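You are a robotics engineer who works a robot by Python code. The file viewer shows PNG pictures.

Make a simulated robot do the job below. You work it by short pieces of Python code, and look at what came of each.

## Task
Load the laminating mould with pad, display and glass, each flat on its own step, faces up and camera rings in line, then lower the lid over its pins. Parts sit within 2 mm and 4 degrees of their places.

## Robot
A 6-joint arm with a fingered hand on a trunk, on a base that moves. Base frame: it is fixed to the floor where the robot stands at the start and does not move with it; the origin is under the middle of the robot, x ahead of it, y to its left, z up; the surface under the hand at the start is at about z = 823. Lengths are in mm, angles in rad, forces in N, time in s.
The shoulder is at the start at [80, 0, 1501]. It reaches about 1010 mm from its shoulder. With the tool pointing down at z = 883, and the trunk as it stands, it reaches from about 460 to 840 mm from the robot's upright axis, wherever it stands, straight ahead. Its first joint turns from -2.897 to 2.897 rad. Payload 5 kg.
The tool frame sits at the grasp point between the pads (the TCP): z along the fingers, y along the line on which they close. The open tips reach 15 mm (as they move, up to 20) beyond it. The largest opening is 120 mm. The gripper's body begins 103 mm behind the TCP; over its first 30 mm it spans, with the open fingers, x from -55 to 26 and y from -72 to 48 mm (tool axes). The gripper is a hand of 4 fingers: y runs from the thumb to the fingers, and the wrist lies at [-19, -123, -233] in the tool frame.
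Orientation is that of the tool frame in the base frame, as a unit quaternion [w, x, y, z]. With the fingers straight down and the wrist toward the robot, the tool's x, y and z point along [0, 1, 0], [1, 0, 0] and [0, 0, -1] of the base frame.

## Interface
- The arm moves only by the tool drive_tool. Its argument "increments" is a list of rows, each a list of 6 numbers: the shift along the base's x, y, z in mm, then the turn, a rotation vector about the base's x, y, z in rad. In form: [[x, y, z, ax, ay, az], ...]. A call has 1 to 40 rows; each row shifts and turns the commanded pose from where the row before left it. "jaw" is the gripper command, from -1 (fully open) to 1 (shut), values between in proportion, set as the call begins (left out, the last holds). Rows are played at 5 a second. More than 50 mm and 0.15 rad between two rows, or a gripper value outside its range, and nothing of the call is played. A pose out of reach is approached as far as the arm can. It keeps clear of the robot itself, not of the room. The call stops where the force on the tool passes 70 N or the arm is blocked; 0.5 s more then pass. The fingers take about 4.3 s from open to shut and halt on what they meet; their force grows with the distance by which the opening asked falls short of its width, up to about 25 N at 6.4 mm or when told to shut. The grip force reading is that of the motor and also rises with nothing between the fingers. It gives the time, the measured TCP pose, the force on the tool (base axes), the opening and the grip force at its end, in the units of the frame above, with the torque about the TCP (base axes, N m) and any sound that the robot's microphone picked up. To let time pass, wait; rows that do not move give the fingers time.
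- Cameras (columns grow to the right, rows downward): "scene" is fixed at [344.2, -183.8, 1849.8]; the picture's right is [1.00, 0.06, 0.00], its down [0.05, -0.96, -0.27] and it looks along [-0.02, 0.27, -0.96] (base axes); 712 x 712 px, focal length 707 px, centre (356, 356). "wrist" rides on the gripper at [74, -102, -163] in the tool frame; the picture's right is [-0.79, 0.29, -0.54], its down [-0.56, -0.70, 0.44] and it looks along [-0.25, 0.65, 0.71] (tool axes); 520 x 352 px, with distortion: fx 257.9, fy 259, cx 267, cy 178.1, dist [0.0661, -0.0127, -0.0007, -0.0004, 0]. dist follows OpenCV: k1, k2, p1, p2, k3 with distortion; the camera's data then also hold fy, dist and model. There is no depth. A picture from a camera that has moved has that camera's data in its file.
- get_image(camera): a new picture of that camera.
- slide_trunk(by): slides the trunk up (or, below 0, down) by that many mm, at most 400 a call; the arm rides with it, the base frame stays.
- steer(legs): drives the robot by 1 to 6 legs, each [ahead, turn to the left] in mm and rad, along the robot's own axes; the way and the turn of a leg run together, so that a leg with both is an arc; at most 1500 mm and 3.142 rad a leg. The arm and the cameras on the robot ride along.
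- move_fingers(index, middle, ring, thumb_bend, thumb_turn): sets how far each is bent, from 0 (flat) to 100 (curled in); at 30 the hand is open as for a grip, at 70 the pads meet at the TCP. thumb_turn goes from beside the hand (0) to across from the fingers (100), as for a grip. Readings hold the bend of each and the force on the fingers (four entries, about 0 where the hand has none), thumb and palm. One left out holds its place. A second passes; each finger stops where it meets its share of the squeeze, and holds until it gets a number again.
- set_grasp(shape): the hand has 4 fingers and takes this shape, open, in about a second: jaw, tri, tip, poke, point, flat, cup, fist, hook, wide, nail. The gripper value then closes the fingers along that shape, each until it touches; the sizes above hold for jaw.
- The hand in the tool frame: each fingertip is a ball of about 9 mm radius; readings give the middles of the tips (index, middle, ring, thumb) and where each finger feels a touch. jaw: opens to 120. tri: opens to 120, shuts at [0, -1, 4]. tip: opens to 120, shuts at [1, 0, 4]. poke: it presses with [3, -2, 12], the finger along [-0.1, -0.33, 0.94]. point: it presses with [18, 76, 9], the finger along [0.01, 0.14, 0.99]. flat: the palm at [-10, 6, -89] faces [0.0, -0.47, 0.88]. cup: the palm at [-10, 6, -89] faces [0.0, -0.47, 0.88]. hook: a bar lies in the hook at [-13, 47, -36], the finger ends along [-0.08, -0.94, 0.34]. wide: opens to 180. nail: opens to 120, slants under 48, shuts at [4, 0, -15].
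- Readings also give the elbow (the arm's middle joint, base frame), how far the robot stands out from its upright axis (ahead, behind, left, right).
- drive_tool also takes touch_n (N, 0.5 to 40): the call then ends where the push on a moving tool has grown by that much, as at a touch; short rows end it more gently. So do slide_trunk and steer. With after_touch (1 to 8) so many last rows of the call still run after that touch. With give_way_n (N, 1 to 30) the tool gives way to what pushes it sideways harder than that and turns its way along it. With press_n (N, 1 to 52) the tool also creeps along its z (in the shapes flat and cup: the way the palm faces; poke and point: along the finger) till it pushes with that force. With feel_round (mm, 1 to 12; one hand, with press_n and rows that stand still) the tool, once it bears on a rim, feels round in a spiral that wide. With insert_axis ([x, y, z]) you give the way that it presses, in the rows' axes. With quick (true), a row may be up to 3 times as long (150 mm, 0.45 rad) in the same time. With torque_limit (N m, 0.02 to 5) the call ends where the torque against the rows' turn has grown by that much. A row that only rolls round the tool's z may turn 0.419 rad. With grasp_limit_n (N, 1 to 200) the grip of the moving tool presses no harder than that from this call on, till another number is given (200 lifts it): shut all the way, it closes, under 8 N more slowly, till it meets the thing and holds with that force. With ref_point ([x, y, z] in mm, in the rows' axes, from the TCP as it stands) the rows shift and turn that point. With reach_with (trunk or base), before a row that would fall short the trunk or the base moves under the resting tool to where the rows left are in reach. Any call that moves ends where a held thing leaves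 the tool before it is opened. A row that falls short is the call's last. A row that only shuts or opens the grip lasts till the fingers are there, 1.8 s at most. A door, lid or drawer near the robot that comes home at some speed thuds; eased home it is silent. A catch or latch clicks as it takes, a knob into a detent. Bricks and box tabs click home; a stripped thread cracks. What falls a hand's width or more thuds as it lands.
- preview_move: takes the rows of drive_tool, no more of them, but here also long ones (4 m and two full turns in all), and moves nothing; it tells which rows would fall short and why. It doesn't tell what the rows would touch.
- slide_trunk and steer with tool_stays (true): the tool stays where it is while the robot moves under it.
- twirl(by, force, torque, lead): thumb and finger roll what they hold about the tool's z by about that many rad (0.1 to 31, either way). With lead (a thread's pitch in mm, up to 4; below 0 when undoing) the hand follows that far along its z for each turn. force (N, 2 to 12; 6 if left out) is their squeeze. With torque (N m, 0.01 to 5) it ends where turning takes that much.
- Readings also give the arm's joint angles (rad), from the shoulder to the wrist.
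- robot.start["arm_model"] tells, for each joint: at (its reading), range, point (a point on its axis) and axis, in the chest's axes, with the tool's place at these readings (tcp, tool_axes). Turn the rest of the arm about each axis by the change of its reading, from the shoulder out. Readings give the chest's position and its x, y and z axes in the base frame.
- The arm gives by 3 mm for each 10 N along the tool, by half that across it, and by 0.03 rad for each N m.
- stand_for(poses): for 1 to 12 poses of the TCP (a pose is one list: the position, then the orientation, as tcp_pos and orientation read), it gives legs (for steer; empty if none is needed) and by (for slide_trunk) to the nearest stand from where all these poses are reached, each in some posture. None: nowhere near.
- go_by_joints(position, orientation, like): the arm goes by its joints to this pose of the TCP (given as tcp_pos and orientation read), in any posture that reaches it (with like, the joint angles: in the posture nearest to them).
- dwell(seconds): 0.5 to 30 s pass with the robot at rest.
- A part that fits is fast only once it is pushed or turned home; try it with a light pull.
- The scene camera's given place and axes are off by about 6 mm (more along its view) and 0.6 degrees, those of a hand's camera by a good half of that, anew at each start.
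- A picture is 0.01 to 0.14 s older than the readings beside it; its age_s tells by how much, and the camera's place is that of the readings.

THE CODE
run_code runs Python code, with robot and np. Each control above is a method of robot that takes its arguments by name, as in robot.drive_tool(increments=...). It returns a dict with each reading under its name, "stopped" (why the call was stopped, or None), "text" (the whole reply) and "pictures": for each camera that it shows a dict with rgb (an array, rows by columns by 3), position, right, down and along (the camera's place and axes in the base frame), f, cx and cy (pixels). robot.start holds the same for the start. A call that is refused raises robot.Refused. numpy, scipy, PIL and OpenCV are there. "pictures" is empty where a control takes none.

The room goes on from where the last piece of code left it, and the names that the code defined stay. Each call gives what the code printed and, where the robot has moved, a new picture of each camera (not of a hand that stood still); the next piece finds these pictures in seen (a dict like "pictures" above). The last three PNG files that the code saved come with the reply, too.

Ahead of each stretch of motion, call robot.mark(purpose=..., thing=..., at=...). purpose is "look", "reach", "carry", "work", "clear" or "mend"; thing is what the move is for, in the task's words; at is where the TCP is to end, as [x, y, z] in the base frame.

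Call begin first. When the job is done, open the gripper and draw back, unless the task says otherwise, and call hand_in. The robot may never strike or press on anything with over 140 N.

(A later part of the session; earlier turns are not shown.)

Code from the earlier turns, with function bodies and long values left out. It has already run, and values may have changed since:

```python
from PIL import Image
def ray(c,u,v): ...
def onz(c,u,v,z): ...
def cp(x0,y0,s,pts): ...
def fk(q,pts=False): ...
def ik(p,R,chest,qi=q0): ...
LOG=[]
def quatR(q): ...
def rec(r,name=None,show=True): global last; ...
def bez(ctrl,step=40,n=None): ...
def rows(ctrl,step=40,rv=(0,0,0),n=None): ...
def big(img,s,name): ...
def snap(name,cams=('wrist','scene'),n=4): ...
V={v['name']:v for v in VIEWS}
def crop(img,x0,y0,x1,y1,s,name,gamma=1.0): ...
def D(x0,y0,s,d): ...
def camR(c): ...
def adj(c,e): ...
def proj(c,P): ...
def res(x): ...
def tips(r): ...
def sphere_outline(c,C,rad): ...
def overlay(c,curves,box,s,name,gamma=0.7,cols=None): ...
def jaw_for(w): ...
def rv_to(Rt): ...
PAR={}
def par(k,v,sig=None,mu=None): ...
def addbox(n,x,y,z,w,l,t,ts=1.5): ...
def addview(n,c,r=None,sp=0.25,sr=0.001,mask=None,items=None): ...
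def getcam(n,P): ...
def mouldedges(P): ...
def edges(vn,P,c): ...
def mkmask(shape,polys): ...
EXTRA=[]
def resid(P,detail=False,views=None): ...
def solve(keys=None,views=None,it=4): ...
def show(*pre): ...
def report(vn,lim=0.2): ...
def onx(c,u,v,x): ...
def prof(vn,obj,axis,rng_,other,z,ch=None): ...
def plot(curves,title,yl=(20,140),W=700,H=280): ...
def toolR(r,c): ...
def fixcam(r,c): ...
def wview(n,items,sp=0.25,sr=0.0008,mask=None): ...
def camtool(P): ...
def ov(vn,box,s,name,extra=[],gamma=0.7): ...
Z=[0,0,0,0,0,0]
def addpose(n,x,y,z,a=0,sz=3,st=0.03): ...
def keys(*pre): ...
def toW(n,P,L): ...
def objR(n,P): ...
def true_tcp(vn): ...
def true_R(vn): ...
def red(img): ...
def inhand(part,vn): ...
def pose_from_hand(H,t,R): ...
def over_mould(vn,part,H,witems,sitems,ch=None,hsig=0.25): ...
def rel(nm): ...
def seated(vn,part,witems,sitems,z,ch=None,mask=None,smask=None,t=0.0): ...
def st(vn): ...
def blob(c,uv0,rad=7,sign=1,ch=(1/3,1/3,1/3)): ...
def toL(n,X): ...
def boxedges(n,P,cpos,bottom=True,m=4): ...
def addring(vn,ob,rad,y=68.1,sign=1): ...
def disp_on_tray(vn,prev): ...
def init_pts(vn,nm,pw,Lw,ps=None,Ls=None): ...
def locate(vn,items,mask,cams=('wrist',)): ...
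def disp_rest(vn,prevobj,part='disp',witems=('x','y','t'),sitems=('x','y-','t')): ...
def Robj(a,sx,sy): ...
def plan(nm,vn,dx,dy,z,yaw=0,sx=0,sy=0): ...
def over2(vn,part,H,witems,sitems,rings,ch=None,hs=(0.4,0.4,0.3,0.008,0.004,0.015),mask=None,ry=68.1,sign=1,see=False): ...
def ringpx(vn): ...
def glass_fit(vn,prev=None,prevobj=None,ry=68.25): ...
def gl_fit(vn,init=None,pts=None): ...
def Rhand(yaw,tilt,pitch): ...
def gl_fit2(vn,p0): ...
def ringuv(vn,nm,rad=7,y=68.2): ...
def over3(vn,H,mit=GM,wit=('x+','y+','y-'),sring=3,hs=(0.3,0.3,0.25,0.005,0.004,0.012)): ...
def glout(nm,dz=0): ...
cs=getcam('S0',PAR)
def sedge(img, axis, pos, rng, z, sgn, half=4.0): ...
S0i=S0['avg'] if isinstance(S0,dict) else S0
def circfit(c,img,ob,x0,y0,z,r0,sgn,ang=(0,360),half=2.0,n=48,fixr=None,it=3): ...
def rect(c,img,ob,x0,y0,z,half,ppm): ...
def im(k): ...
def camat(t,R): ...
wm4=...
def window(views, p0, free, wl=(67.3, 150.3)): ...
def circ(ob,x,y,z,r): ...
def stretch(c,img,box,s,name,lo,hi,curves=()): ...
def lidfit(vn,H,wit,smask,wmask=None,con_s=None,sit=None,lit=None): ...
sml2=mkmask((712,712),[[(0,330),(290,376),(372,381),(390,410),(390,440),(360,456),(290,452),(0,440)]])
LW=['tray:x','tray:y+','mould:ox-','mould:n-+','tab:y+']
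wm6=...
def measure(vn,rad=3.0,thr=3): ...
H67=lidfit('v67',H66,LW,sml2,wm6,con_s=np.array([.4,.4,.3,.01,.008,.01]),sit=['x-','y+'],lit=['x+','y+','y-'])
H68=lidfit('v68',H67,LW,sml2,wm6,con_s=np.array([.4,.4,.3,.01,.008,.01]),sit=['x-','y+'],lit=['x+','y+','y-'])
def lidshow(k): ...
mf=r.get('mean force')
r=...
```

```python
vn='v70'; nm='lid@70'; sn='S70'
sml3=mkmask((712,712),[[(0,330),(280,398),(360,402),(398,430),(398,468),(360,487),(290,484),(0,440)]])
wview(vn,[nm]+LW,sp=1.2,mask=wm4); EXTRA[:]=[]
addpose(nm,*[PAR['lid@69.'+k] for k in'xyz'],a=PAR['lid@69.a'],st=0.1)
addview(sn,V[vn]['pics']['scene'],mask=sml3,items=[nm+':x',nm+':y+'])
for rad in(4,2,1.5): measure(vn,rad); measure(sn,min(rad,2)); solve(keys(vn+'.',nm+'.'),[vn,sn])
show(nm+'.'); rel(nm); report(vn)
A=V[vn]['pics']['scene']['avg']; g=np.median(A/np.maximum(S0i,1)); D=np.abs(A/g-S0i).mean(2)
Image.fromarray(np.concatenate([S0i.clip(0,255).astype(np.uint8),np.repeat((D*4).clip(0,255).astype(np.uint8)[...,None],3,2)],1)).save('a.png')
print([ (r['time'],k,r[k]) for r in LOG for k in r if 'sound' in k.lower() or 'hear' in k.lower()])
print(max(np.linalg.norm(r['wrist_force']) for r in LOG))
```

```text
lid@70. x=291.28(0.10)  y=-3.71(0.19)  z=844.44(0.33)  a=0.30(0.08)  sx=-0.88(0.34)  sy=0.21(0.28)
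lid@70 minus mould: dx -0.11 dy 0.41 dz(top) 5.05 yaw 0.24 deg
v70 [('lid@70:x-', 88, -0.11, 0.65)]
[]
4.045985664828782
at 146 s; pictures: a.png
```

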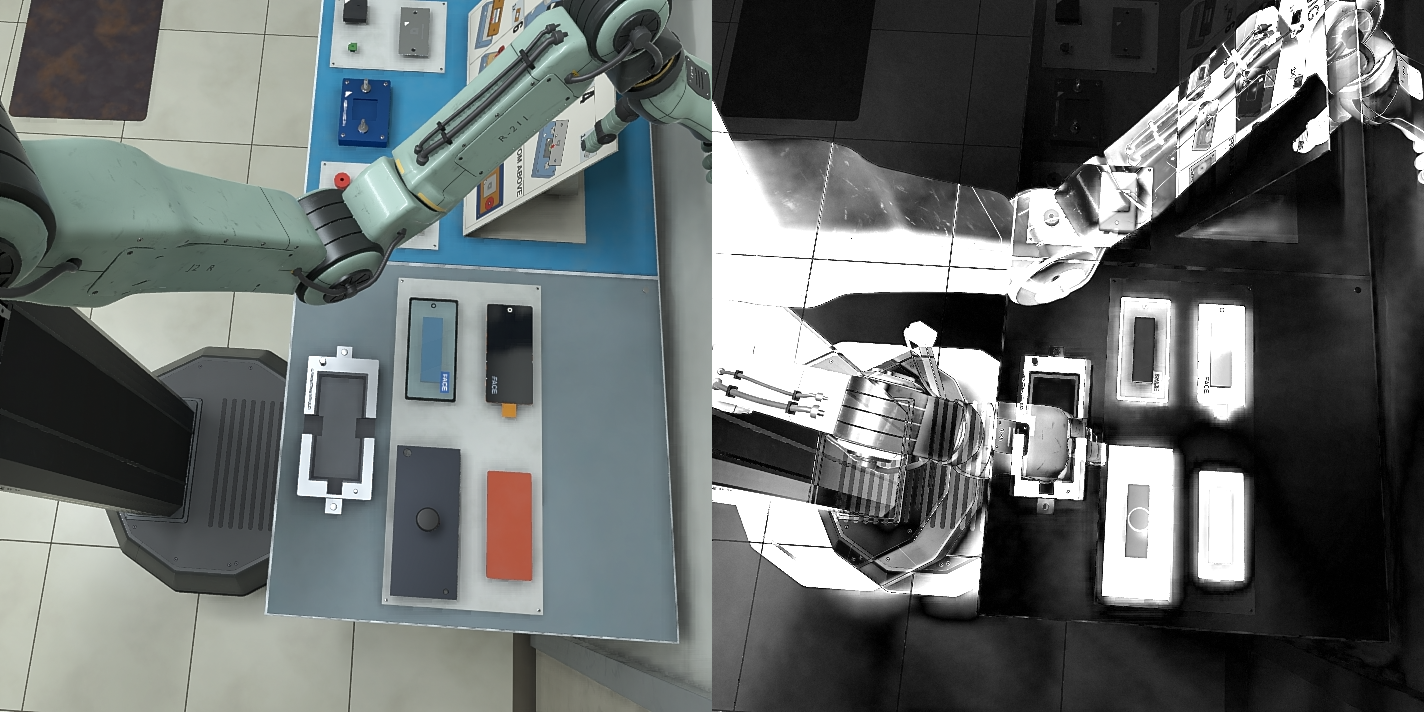

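Request:
hand_in()

```text
Handed in.
```

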